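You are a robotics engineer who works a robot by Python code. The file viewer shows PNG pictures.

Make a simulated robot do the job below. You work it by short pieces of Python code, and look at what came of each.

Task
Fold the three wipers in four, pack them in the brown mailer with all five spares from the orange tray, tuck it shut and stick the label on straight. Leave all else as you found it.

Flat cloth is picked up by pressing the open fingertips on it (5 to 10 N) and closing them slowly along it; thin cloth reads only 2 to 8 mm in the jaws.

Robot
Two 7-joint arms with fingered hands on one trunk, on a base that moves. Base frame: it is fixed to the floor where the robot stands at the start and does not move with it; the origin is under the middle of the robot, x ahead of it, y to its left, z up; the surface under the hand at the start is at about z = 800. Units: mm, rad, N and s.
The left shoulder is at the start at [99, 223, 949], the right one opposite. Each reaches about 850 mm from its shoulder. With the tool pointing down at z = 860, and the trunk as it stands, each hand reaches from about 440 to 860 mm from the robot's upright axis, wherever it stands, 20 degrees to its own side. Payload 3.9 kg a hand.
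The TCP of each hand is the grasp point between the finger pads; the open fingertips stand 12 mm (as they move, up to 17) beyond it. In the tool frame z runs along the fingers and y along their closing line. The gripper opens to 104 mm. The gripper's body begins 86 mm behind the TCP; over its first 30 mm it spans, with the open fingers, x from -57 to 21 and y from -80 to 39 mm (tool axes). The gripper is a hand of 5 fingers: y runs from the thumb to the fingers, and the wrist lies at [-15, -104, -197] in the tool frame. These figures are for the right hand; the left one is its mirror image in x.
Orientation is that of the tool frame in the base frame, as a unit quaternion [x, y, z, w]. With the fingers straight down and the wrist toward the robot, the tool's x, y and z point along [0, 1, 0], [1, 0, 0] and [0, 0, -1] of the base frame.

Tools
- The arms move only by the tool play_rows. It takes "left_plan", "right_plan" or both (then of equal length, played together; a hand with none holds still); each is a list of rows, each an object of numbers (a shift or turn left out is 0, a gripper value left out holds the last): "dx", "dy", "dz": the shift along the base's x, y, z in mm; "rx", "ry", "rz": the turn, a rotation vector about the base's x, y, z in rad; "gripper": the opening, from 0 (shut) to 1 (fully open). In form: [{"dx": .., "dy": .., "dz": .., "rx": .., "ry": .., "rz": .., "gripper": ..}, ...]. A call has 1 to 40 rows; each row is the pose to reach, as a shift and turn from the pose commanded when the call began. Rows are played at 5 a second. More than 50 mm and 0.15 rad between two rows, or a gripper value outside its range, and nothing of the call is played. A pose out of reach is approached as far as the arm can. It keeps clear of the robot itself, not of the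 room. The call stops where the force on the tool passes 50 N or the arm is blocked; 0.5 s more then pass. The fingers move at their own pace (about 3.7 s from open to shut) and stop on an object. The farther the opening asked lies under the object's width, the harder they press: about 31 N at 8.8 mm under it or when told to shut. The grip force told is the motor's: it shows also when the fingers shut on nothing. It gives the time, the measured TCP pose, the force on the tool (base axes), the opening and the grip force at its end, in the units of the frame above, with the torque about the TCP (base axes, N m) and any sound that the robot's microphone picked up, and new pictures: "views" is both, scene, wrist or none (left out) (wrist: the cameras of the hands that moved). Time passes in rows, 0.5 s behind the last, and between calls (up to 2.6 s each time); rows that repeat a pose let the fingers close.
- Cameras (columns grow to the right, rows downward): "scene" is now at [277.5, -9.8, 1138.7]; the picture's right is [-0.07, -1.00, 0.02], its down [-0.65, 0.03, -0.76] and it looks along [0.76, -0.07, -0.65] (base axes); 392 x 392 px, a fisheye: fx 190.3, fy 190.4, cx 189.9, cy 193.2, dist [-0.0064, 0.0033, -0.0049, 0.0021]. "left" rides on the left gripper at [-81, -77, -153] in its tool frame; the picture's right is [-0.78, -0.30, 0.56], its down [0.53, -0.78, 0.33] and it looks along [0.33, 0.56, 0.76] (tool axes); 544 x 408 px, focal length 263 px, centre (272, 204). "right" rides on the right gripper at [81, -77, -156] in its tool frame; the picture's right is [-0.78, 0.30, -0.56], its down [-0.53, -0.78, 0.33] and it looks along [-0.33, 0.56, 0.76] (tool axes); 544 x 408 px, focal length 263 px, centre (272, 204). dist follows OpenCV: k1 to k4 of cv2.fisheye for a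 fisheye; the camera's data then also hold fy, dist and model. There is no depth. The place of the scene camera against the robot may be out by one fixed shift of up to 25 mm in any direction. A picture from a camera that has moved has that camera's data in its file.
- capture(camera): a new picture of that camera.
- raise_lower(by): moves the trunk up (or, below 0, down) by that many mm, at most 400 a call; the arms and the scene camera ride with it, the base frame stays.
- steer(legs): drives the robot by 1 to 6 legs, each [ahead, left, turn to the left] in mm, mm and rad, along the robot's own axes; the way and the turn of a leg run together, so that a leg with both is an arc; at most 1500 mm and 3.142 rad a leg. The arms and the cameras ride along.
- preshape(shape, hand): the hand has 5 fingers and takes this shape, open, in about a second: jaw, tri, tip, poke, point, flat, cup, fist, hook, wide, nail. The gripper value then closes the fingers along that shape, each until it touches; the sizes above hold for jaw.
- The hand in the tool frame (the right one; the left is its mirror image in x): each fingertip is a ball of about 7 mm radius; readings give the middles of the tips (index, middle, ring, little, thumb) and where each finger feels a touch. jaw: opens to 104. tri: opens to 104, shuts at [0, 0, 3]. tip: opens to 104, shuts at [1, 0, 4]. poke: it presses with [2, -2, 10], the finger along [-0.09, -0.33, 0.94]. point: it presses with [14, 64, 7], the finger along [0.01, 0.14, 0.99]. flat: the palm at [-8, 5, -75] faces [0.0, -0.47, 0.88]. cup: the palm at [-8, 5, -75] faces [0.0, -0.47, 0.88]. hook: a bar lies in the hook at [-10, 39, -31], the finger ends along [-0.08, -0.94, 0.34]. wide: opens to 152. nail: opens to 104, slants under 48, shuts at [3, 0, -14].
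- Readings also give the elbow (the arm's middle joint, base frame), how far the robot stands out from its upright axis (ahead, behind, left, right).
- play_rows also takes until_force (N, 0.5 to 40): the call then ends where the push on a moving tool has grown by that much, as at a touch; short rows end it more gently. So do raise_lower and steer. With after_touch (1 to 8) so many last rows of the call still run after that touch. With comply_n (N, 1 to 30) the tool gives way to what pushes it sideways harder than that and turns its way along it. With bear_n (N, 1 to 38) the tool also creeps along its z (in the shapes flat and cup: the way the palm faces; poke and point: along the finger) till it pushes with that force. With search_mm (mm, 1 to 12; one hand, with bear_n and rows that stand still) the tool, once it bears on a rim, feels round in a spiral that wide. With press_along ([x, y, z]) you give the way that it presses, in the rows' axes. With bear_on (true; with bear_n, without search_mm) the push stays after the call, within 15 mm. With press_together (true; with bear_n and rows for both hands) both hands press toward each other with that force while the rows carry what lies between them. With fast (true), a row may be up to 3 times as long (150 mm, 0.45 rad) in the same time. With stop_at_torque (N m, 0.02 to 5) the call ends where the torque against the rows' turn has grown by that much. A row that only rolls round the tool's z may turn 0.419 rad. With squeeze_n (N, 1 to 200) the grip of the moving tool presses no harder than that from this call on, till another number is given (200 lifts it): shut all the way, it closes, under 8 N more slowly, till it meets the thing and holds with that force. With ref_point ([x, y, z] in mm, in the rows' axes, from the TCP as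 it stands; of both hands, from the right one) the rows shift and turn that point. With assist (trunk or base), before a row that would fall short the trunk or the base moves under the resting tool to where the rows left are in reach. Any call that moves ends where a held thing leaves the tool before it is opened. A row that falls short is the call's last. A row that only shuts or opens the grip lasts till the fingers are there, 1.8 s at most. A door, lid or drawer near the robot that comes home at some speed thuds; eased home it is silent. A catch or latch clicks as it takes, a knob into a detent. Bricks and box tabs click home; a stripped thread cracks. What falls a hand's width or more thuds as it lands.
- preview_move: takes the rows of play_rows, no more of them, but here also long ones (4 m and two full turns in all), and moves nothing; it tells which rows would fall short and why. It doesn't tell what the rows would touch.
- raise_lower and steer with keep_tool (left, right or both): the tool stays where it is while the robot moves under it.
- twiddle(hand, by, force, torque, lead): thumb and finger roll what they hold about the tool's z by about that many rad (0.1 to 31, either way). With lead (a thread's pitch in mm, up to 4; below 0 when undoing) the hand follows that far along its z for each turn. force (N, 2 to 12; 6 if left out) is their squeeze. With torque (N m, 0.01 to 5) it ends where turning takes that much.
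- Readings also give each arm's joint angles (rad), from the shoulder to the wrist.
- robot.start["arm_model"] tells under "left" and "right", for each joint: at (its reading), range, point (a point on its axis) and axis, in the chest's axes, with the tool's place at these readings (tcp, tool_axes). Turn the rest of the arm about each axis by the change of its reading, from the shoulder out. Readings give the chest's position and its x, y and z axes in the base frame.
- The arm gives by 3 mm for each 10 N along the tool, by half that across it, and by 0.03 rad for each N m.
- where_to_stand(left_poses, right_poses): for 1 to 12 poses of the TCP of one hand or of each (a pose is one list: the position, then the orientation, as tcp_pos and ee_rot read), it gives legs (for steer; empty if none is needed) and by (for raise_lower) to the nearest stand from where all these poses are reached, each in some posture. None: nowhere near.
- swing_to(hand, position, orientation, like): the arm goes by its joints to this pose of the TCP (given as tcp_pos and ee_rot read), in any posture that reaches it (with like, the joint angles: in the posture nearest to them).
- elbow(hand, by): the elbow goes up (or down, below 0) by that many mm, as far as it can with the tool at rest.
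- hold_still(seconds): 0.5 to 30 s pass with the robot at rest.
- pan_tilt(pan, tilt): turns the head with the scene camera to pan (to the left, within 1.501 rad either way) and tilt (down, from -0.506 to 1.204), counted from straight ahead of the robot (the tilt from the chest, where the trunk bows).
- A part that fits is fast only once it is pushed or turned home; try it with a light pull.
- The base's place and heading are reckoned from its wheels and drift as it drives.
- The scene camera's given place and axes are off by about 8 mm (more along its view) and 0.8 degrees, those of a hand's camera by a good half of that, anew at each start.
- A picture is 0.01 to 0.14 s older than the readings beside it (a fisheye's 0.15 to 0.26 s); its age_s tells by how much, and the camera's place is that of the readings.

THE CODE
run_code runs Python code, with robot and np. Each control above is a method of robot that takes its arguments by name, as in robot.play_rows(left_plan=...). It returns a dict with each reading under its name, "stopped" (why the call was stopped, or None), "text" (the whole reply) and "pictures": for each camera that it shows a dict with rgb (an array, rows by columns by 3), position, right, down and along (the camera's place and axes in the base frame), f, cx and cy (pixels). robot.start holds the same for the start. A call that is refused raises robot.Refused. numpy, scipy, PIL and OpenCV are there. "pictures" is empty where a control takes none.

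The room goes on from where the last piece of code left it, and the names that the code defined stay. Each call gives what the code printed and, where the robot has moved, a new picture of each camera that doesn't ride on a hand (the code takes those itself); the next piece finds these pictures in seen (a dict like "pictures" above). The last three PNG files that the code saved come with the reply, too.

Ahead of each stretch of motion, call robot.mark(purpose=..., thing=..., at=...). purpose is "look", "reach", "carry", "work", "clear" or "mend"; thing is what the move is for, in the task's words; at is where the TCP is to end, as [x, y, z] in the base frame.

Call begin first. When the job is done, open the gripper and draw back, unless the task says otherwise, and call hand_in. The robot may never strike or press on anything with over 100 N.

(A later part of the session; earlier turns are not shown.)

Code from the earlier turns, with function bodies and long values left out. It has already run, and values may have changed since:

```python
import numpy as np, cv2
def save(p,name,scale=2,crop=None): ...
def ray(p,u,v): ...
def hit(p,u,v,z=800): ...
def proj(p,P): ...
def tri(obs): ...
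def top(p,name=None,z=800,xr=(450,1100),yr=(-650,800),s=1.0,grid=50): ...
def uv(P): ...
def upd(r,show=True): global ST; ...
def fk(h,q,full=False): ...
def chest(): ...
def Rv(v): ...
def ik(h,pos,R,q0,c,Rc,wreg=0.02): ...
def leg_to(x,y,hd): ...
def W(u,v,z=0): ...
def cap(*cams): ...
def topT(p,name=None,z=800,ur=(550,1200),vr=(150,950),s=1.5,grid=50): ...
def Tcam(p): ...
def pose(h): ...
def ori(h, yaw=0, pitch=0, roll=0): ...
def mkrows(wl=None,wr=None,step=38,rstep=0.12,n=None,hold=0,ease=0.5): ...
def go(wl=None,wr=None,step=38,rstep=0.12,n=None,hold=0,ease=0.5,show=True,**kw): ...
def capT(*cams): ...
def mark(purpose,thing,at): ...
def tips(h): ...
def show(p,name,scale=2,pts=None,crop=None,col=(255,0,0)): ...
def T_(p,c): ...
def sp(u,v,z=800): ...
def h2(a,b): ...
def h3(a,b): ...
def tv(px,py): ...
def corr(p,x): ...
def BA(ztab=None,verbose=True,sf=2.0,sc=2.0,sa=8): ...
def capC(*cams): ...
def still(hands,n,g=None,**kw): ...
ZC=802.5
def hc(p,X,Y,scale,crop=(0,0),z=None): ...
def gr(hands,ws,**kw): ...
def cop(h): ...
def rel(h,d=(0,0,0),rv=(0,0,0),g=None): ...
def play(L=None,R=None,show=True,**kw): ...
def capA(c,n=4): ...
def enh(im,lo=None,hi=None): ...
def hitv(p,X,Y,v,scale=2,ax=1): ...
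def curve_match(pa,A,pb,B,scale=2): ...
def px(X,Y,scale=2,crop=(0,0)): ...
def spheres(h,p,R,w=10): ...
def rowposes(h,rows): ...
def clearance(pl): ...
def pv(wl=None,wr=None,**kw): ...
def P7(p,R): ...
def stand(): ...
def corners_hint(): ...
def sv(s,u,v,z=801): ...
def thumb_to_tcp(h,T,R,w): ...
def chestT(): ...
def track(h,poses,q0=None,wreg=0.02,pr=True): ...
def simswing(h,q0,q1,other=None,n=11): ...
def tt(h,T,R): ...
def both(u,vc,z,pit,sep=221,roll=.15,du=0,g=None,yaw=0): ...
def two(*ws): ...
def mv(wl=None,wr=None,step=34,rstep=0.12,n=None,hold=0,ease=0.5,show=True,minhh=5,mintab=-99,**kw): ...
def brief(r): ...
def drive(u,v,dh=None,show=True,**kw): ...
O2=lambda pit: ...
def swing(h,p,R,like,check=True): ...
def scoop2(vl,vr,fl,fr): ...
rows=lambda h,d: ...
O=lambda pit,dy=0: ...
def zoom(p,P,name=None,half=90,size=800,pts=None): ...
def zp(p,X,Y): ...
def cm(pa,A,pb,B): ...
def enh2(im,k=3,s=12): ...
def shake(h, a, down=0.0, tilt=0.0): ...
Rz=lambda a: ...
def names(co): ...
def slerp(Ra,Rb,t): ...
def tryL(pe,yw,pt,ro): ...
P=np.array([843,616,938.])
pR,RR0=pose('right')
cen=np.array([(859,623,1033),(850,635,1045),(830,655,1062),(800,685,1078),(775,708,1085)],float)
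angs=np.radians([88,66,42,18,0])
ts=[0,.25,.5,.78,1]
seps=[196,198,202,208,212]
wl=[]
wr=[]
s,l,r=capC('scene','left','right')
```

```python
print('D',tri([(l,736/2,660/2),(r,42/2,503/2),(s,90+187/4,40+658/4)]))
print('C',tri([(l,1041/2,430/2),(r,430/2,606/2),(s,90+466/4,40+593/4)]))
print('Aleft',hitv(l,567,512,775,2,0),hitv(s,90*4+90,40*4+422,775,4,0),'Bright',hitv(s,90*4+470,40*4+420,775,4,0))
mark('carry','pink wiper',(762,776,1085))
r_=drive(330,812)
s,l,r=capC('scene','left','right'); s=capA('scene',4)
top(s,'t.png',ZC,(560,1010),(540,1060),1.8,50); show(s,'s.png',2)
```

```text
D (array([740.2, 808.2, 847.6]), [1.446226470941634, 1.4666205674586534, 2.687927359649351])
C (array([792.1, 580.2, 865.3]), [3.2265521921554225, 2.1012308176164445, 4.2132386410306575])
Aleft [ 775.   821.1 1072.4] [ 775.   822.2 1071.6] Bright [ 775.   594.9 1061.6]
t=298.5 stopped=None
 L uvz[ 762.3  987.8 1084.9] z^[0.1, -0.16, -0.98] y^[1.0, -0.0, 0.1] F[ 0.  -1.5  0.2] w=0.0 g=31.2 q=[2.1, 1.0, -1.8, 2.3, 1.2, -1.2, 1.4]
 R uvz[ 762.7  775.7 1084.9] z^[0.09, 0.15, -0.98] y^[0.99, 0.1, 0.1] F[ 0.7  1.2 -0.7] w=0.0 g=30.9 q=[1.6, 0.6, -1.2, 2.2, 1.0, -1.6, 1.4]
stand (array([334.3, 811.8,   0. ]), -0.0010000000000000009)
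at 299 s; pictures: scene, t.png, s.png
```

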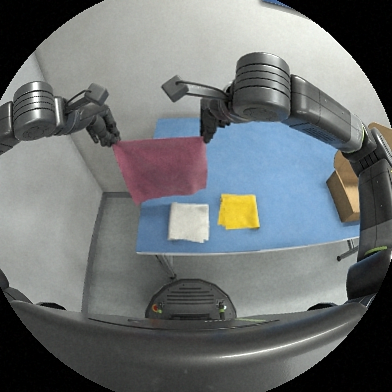

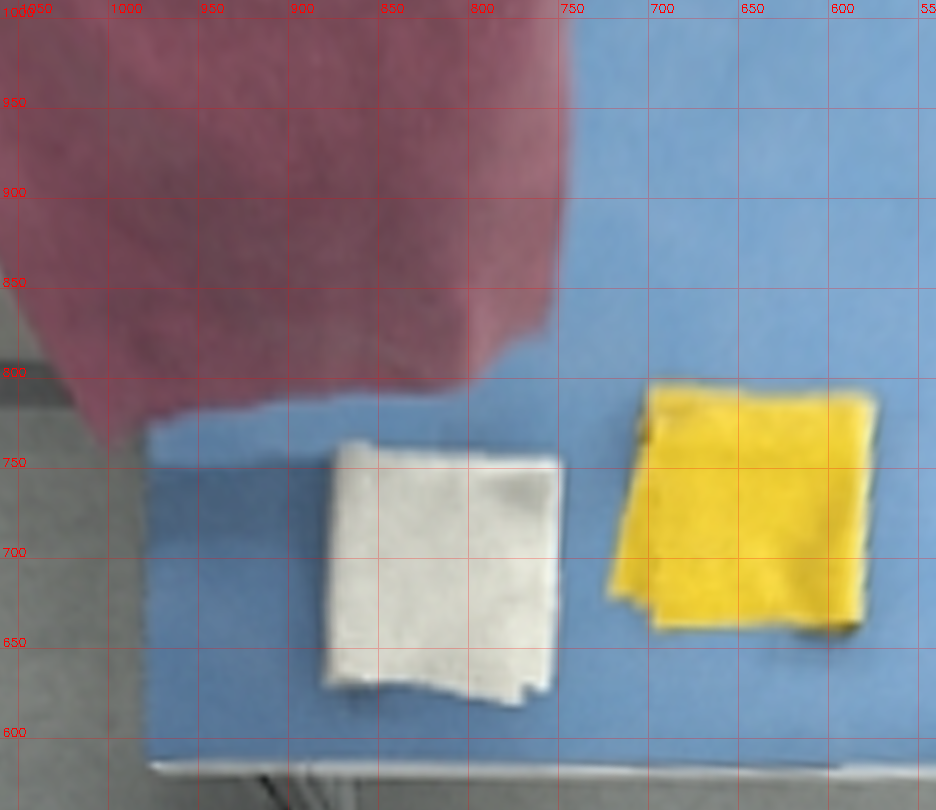

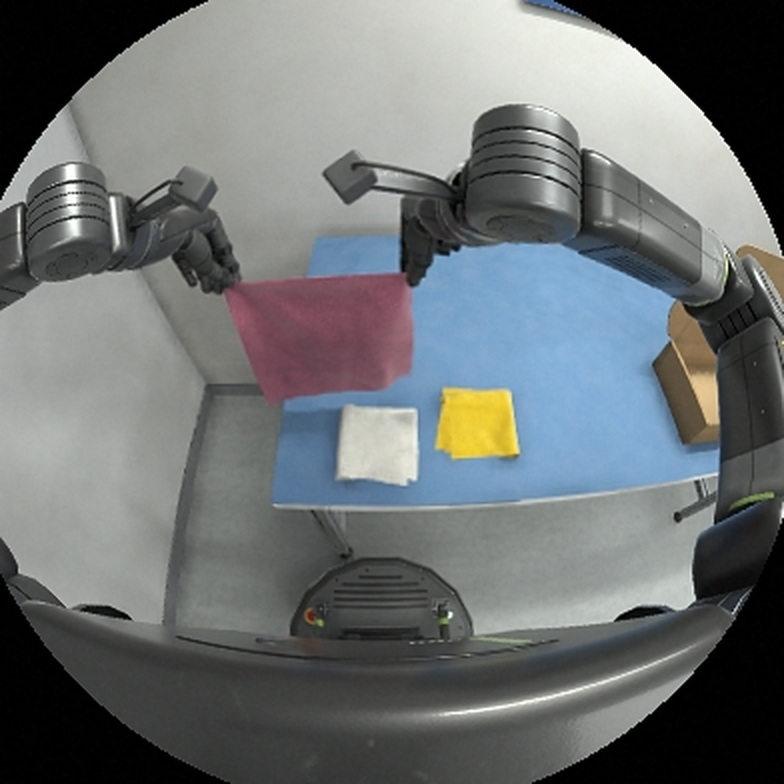

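```python
def pk(u,z,pit,du=0,dz=0,g=0,vl=998,sep=210,yr=.1):
    return ((u,vl,z),ori('left',0,pit,.15),g),((u+du,vl-sep,z+dz),ori('right',yr,pit,.15),g)
W_=[pk(800,1060,.1,0,-11),pk(817,1030,.1,0,-11),pk(882,1009,.1,-2,-11),pk(942,960,.12,-5,-9),pk(987,900,.15,-5,-8)]
wl=[w[0] for w in W_]; wr=[w[1] for w in W_]
pv(wl,wr)
mark('work','pink wiper',wr[-1][0])
r_=mv(wl,wr,step=22)
s,l,r=capC('scene','left','right'); s=capA('scene',4)
top(s,'t.png',ZC,(700,1010),(700,1060),2.6,50); show(r,'r.png',2); show(l,'l.png',2)
```

```text
9 rows: every row is in reach || hand-hand (47, 1, 0, 0)  table (np.float64(78.8), 8, 'right', 16)
16 rows hand-hand (47, 2, 0, 0)  table (np.float64(78.8), 15, 'right', 16)
t=304.4 stopped=None
 L uvz[987.7 997.8 900. ] z^[0.14, -0.15, -0.98] y^[0.99, -0.0, 0.14] F[-0.  -0.4  0.2] w=0.0 g=30.7 q=[1.6, 0.6, -1.9, 1.4, 1.0, -0.6, 1.2]
 R uvz[982.2 787.5 891.9] z^[0.13, 0.17, -0.98] y^[0.98, 0.1, 0.15] F[0.7 0.4 0. ] w=0.0 g=30.9 q=[1.3, 0.3, -1.4, 1.3, 0.7, -0.9, 1.1]
at 304 s; pictures: scene, t.png, r.png, l.png
```

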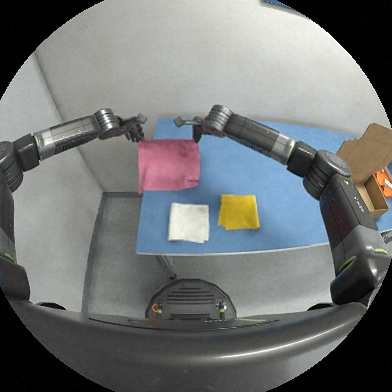

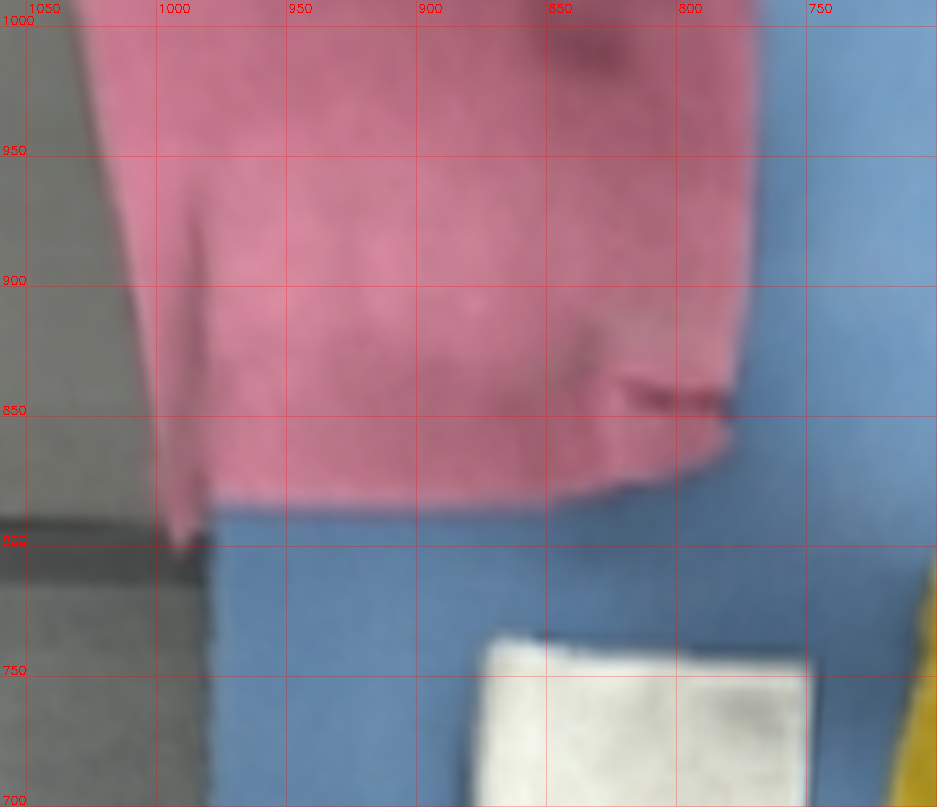

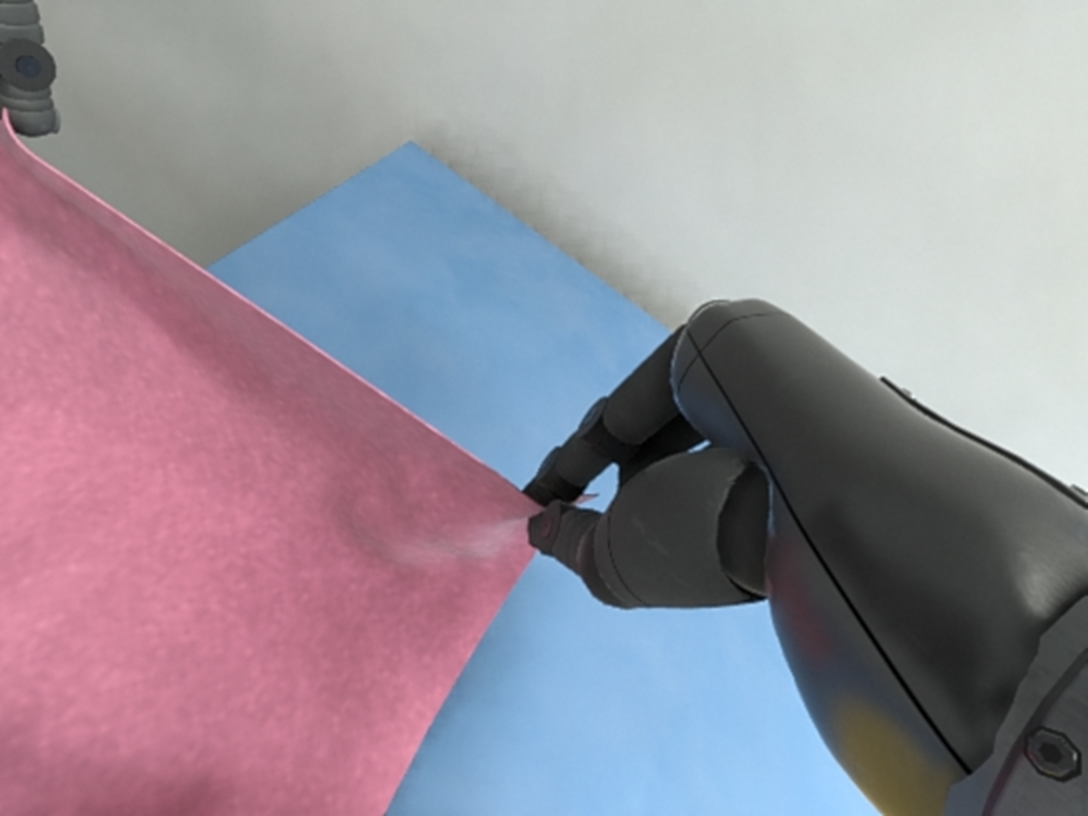

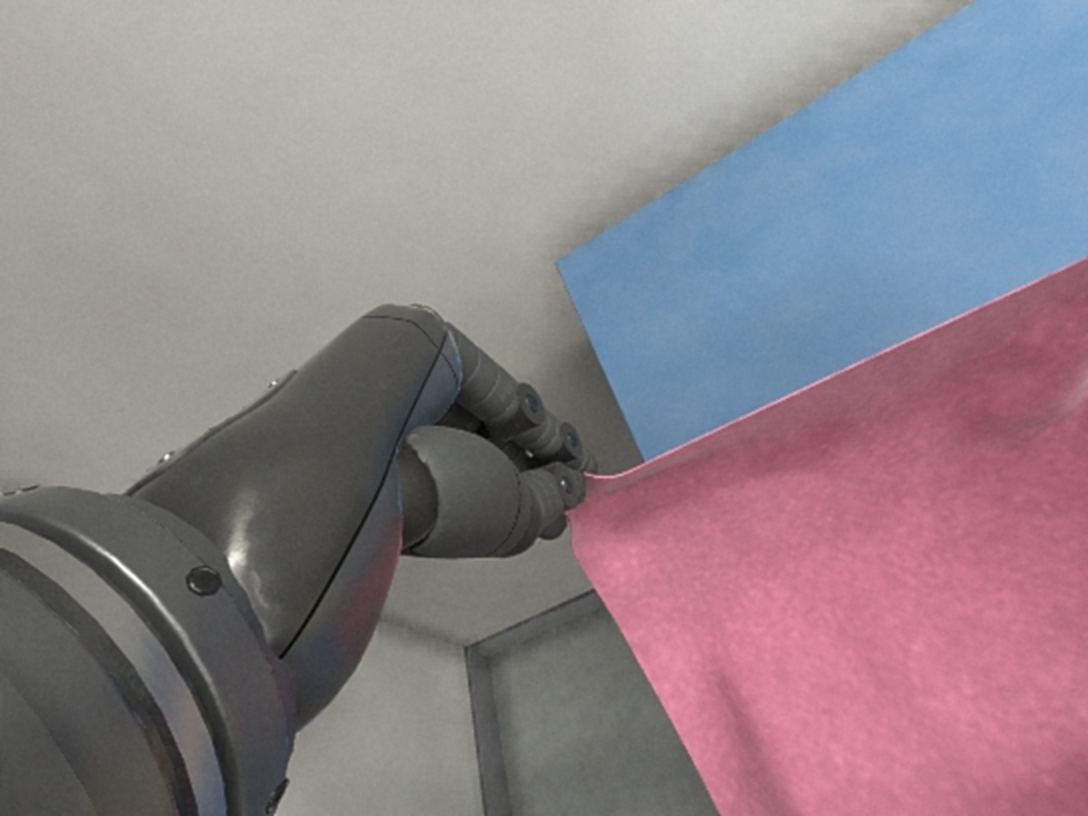

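```python
s=capA('scene',12)
zoom(s,np.array([850,810,805.]),'zs.png',half=80)
show(dict(s,rgb=enh2(s['rgb'],2.5,5)),'s.png',11,crop=(130,130,215,205))
```

```text
at 304 s; pictures: zs.png, s.png
```

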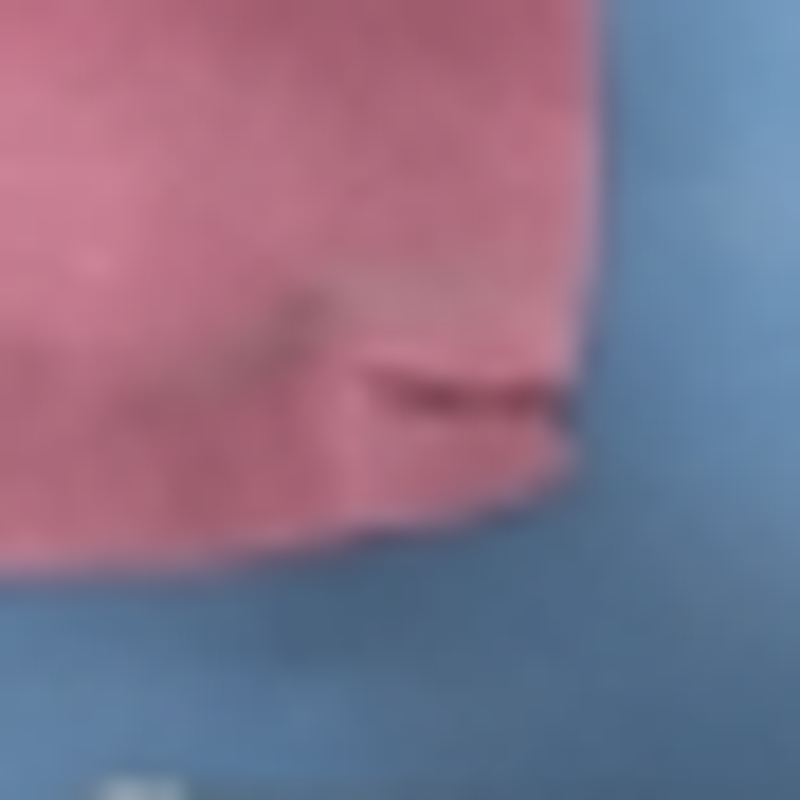

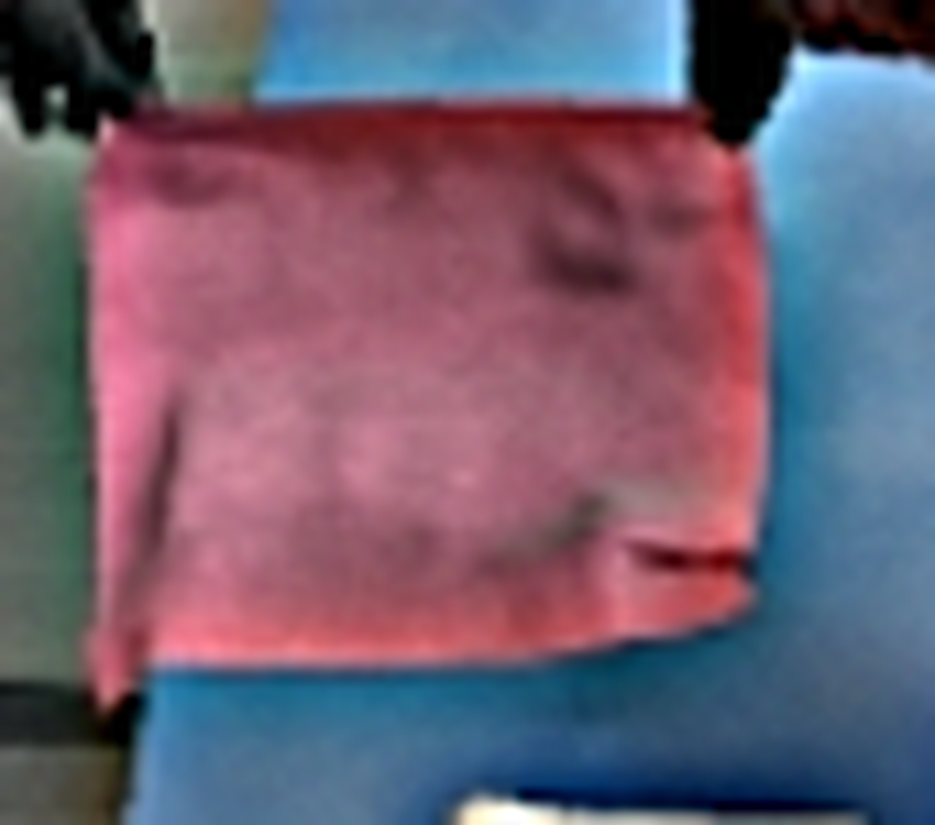

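```python
hem=818
W_=[pk(hem+128,917,.3,0,-6),pk(hem+66,893,.5,8,-3),pk(hem+28,856,.65,13,-1),pk(hem+5,826,.7,15,0)]
wl=[w[0] for w in W_]; wr=[w[1] for w in W_]
pv(wl,wr)
mark('work','pink wiper',wr[-1][0])
r_=mv(wl,wr,step=20)
s,l,r=capC('scene','left','right'); s=capA('scene',4)
top(s,'t.png',ZC,(700,1010),(700,1060),2.6,50); show(r,'r.png',2); show(l,'l.png',2)
```

```text
6 rows: every row is in reach || hand-hand (49, 0, 0, 0)  table (np.float64(10.0), 5, 'right', 16)
12 rows hand-hand (49, 0, 0, 0)  table (np.float64(10.0), 11, 'right', 16)
t=307.3 stopped=None
 L uvz[822.  997.6 826.8] z^[0.64, -0.15, -0.75] y^[0.76, 0.0, 0.65] F[-0.   0.8  0.3] w=0.0 g=30.8 q=[1.0, 0.9, -1.8, 2.0, -0.7, -1.1, 2.1]
 R uvz[837.9 787.7 826.6] z^[0.62, 0.21, -0.75] y^[0.76, 0.08, 0.65] F[ 0.6  0.6 -0.8] w=0.0 g=3.1 q=[0.8, 0.5, -1.5, 1.8, -0.6, -1.1, 1.8]
at 308 s; pictures: scene, t.png, r.png, l.png
```

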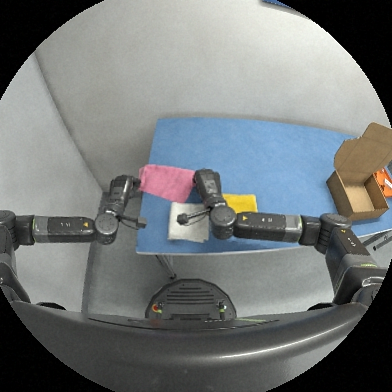

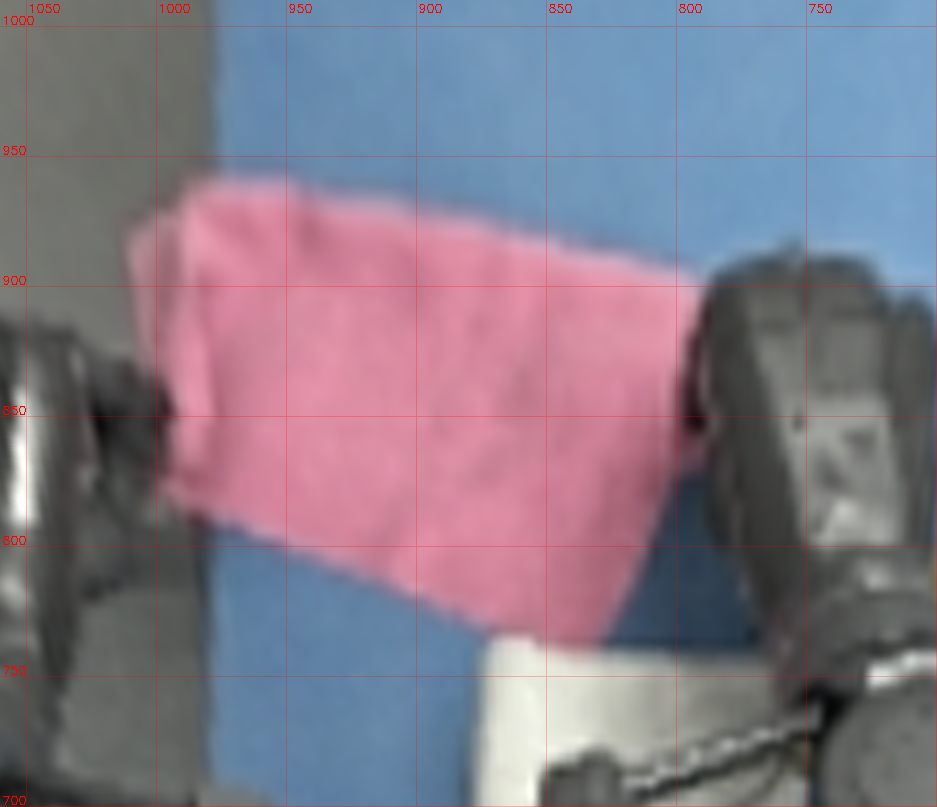

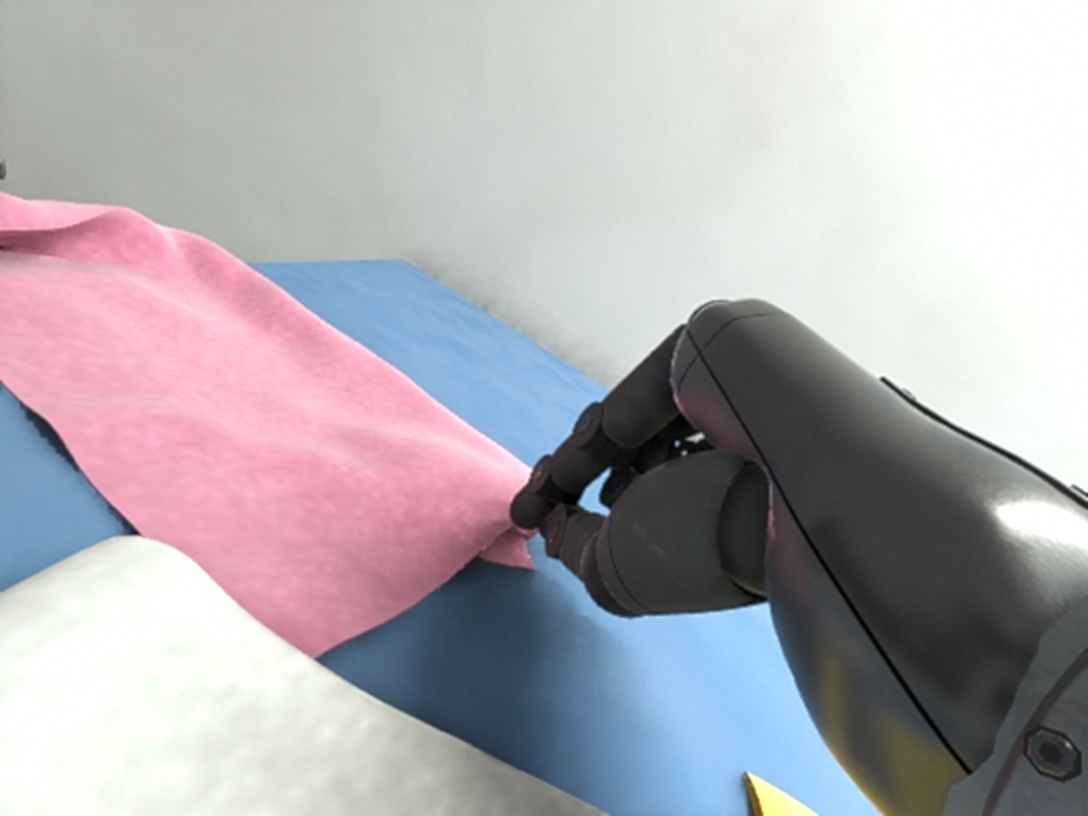

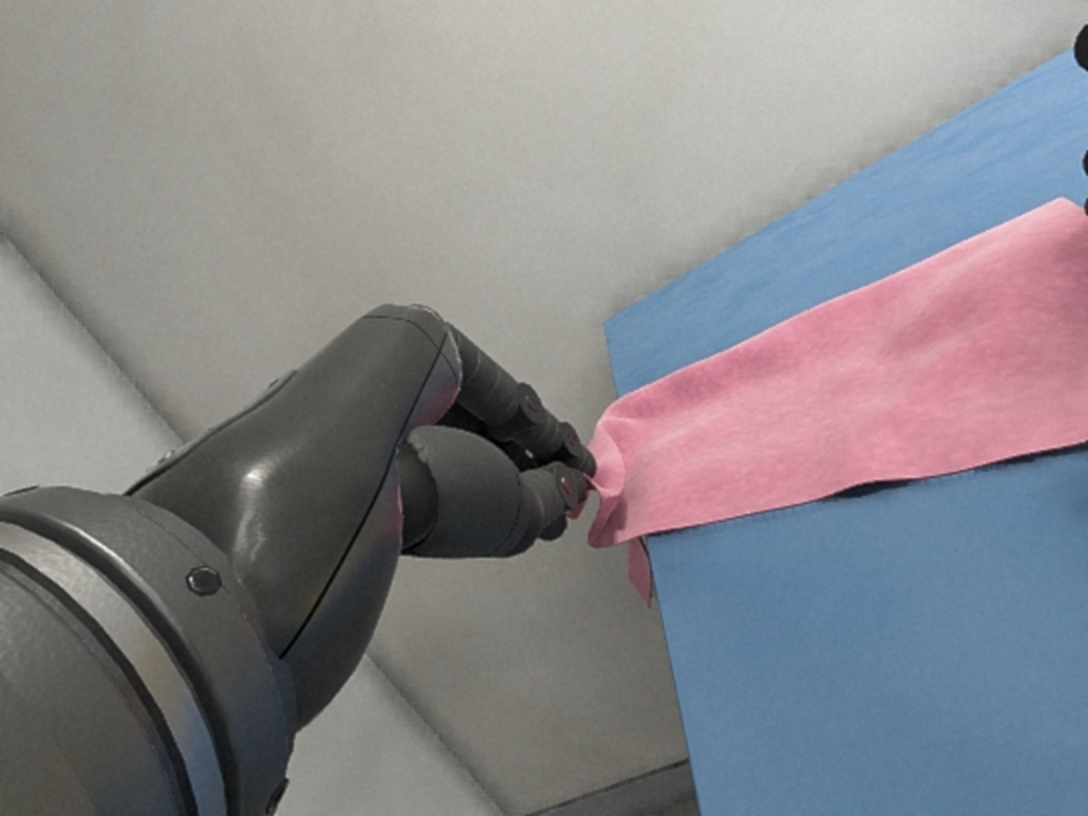

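```python
Rd=ori('right',.45,.08,0)
wr=[((842,795,846),ori('right',.2,.5,.1),12),((858,815,846),ori('right',.4,.2,.03),12),((867,824,821),Rd,12)]
pv(None,wr)
mark('mend','pink wiper top layer',(867,824,816))
r_=mv(None,wr,step=20)
s,l,r=capC('scene','left','right'); s=capA('scene',4)
top(s,'t.png',ZC,(700,1010),(700,1060),2.6,50); show(r,'r.png',2); show(l,'l.png',2)
```

```text
7 rows: every row is in reach || hand-hand (55, 0, 0, 0)  table (np.float64(7.8), 6, 'right', 16)
7 rows hand-hand (56, 0, 0, 0)  table (np.float64(7.8), 6, 'right', 16)
t=312.8 stopped=None
 L uvz[822.3 997.7 826.6] z^[0.64, -0.15, -0.75] y^[0.76, 0.01, 0.65] F[0.1 0.6 0.4] w=0.0 g=31.2 q=[1.0, 0.9, -1.8, 2.0, -0.7, -1.1, 2.1]
 R uvz[866.8 824.3 820.9] z^[0.07, 0.04, -1.0] y^[0.9, 0.44, 0.07] F[ 0.2 -0.2  0. ] w=12.6 g=0.0 q=[1.3, 0.4, -1.6, 1.6, 0.6, -0.9, 1.0]
at 313 s; pictures: scene, t.png, r.png, l.png
```

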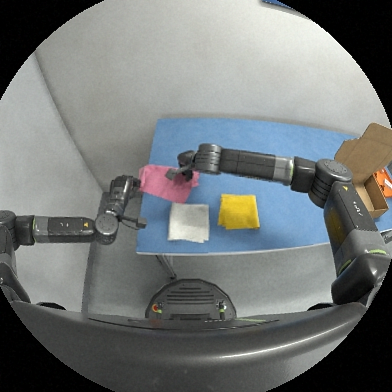

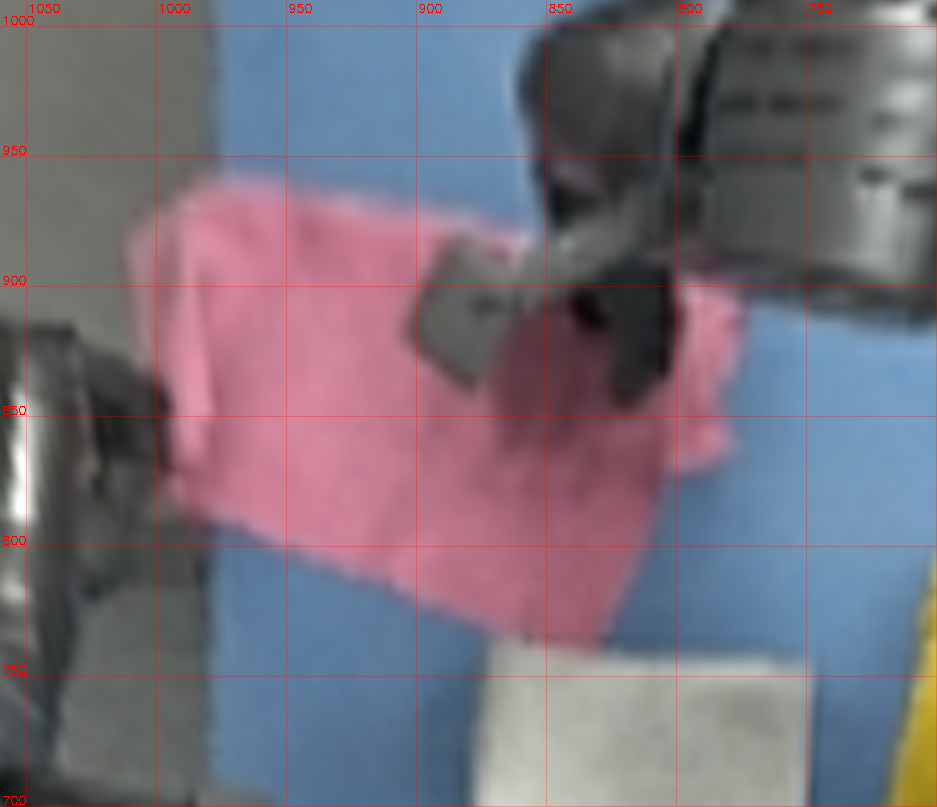

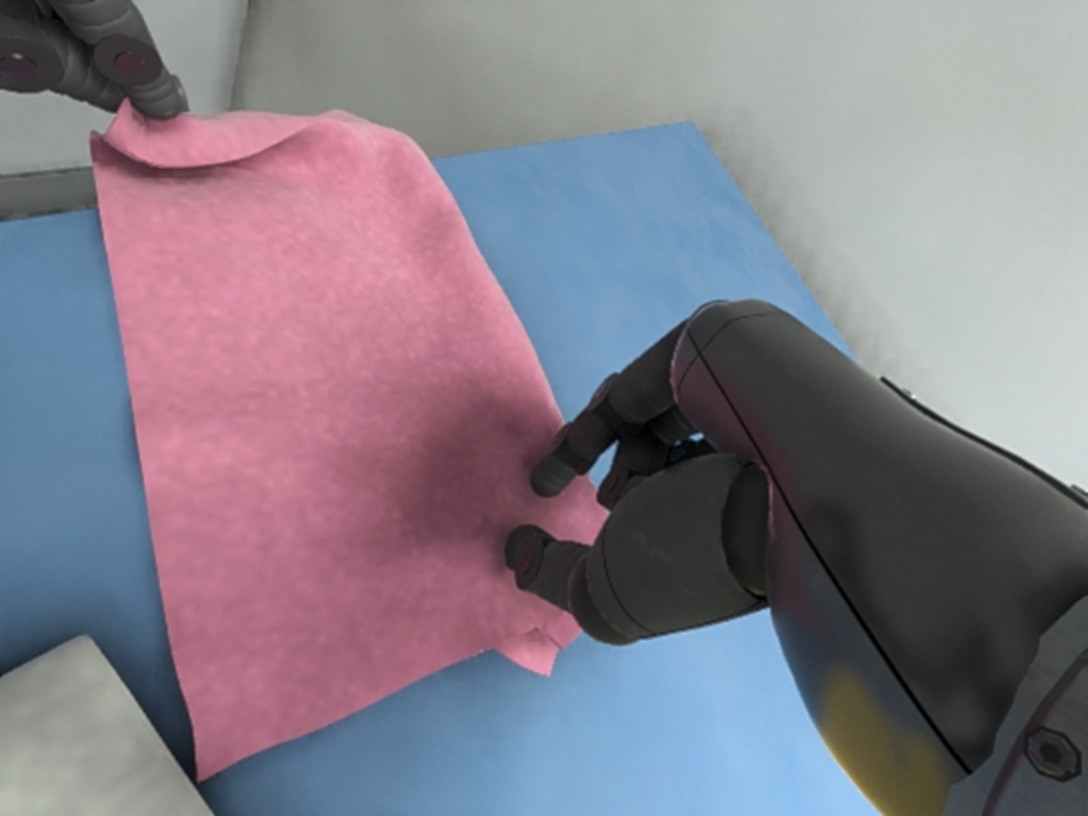

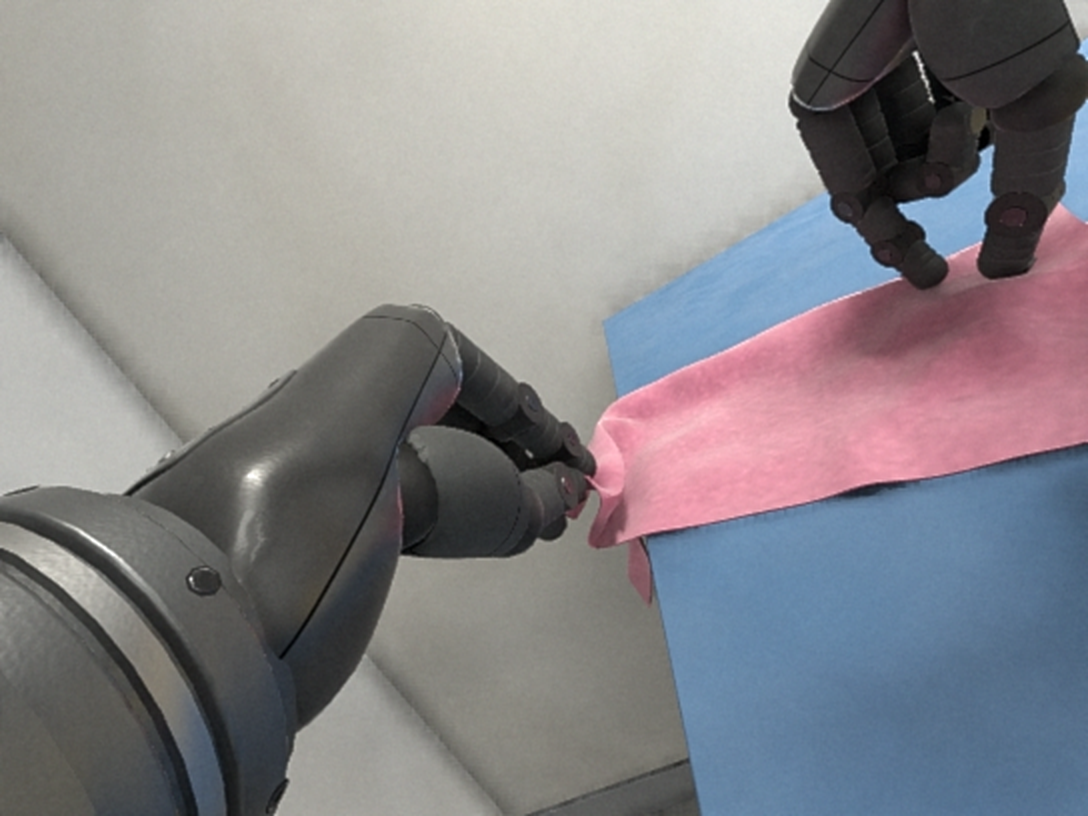

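```python
p_,R_=pose('right'); piv=np.array([945,1010,p_[2]])
rows=[rel('right',(0,0,-2))]*4
for a_ in np.radians(np.linspace(2,18,9)):
    d_=piv+Rz(a_)@(p_-piv)-p_
    rows.append(rel('right',(d_[0],d_[1],-2),(0,0,a_)))
mark('mend','pink wiper top layer',p_+d_+[0,0,-6])
r_=play(None,rows,bear_n=2.5)
s,l,r=capC('scene','left','right'); s=capA('scene',4)
top(s,'t.png',ZC,(700,1010),(700,1060),2.6,50); show(r,'r.png',2); show(l,'l.png',2)
```

```text
t=316.1 stopped=None
 L uvz[822.1 997.8 826.6] z^[0.64, -0.15, -0.75] y^[0.76, 0.01, 0.65] F[-0.   0.8  0.3] w=0.0 g=30.8 q=[1.0, 0.9, -1.8, 2.0, -0.7, -1.1, 2.1]
 R uvz[928.4 809.4 814.9] z^[0.05, 0.05, -1.0] y^[0.72, 0.69, 0.08] F[-0.8  0.1  2.3] w=10.7 g=0.1 q=[1.3, 0.3, -1.7, 1.2, 1.2, -0.6, 0.2]
at 316 s; pictures: scene, t.png, r.png, l.png
```

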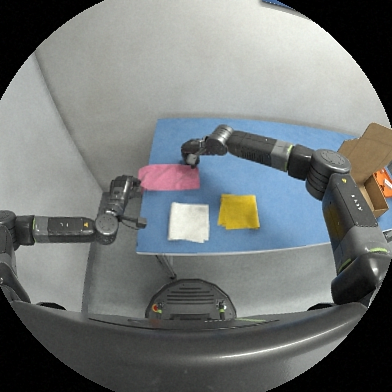

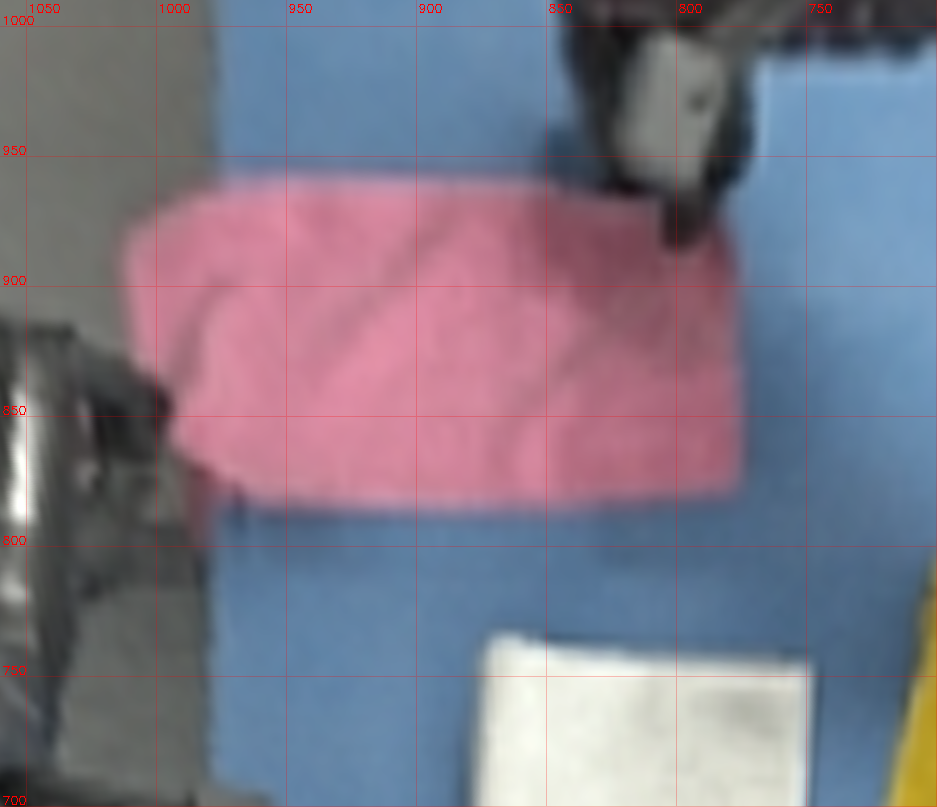

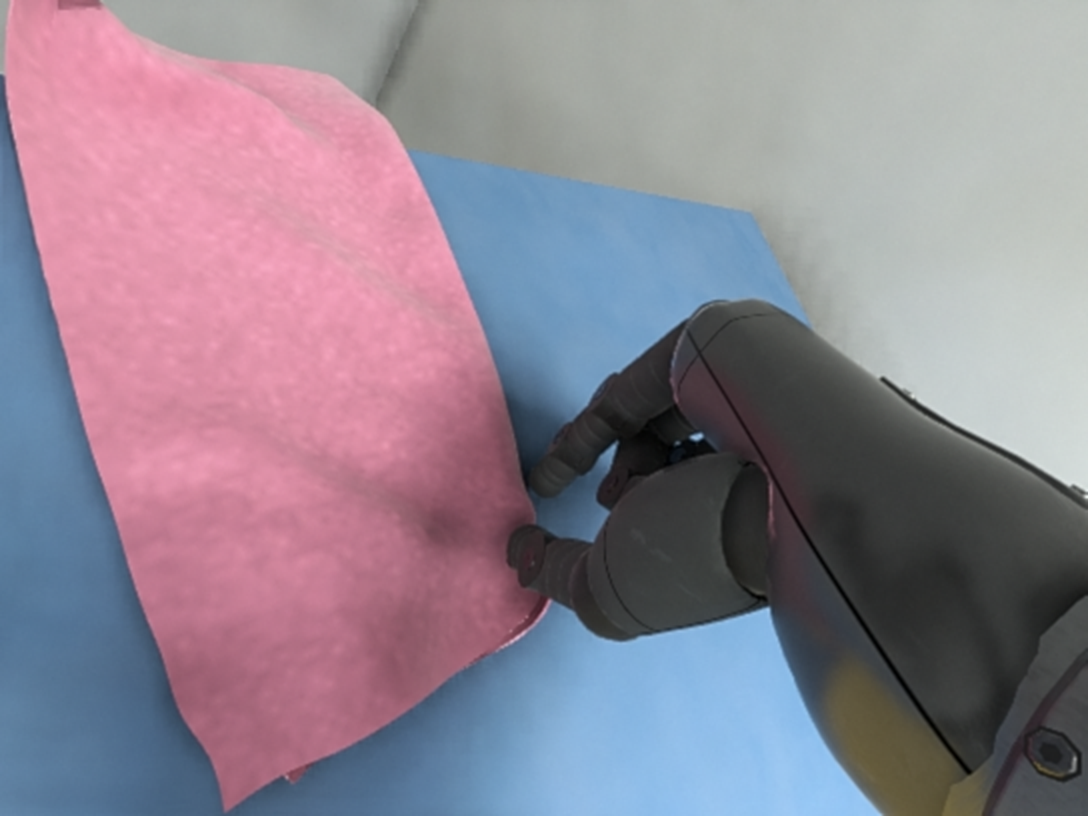

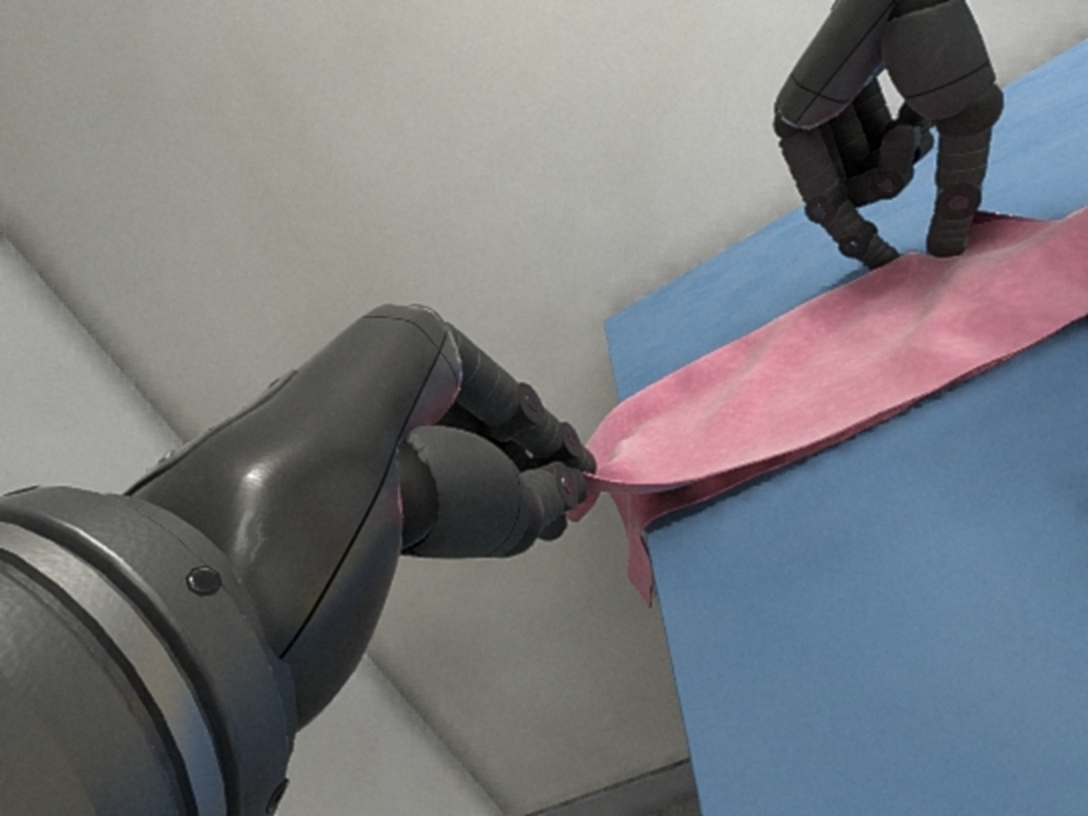

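```python
RS=ori('left',np.pi/2,1.2,-.2)
pL,RL0=pose('left'); pR,RR0=pose('right')
Tt=np.array([878,991,766.]); ps=thumb_to_tcp('left',Tt,RS,50); print(ps)
pre=ps+[0,45,120]
wl=[(pL+[-16,12,0],RL0,22),((800,1045,845),ori('left',.35,.8,.1),40),((835,1055,885),ori('left',1.0,1.0,-.05),50),(pre,RS,50)]
wr=[(pR+[0,0,14],RR0,12),((915,780,880),RR0,12),((870,700,960),ori('right',.6,.2,0),12),((830,650,1020),ori('right',.5,.3,0),12)]
pv(wl,wr)
o=track('left',[(w[0],w[1]) for w in wl])
print(chestT())
```

```text
[877.4 982.  797.4]
14 rows: every row is in reach || hand-hand (186, 0, 0, 0)  table (np.float64(15.6), 0, 'right', 16)
0 [0.45, 0.95, -1.16, 2.02, -0.73, -0.89, 1.83] e=0,0.00 elbow [ 439. 1294.  992.]
1 [-0.07, 0.86, -0.37, 1.92, -0.84, -0.07, 1.65] e=0,0.00 elbow [ 345. 1283.  957.]
2 [0.29, 0.84, -0.42, 1.42, -0.44, 0.83, 1.26] e=0,0.00 elbow [ 424. 1277.  964.]
3 [0.92, 0.58, -0.95, 0.58, -0.19, 1.6, 1.13] e=0,0.00 elbow [ 576. 1204. 1006.]
(array([ 312.9,  815.3, 1178.4]), array([[ 1., -0.,  0.],
       [ 0.,  1.,  0.],
       [-0., -0.,  1.]]))
at 316 s; pictures: scene
```

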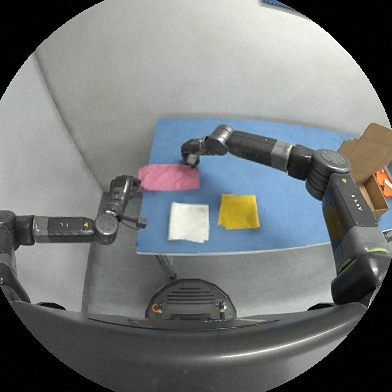

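```python
mark('clear','pink wiper',pre)
r_=play([rel('left',g=20)]*2,None,show=False)
wr=[(pR,RR0,12),((920,790,860),RR0,12),((870,700,960),ori('right',.6,.2,0),12),((830,650,1020),ori('right',.5,.3,0),12)]
r_=mv(wl,wr)
mark('reach','pink wiper strip end',pre+[0,0,-110])
r_=robot.raise_lower(by=-110); upd(r_)
print(chestT())
s,l,r=capC('scene','left','right'); s=capA('scene',4)
top(s,'t.png',ZC,(700,1010),(700,1060),2.6,50); show(r,'r.png',2); show(l,'l.png',2)
```

```text
15 rows hand-hand (179, 0, 0, 0)  table (np.float64(1.7), 0, 'right', 16)
t=323.6 stopped=None
 L uvz[ 877.4 1027.6  916.9] z^[0.2, -0.91, -0.36] y^[0.0, -0.36, 0.93] F[ 0.5 -0.2  0.1] w=48.5 g=0.0 q=[0.8, 0.5, -0.4, 0.6, -0.7, 1.7, 1.3]
 R uvz[ 829.9  650.6 1019.3] z^[0.26, 0.15, -0.95] y^[0.84, 0.45, 0.3] F[ 1.   0.1 -0.2] w=11.6 g=0.1 q=[1.6, 1.1, -1.5, 2.1, 1.0, -0.8, 0.8]
t=325.6 stopped=None
 L uvz[ 876.7 1027.3  808. ] z^[0.2, -0.91, -0.36] y^[-0.0, -0.37, 0.93] F[ 0.2  0.2 -0.1] w=48.5 g=0.1 q=[0.8, 0.6, -0.5, 0.9, -0.5, 1.5, 1.3]
 R uvz[829.1 650.6 910.8] z^[0.26, 0.15, -0.96] y^[0.84, 0.45, 0.3] F[ 0.8  0.1 -0.2] w=11.6 g=0.1 q=[1.2, 1.0, -0.9, 2.2, 1.0, -1.1, 0.6]
(array([ 347.8,  814.5, 1064.3]), array([[ 1. , -0. ,  0.2],
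       [ 0. ,  1. ,  0. ],
       [-0.2, -0. ,  1. ]]))
at 326 s; pictures: scene, t.png, r.png, l.png
```

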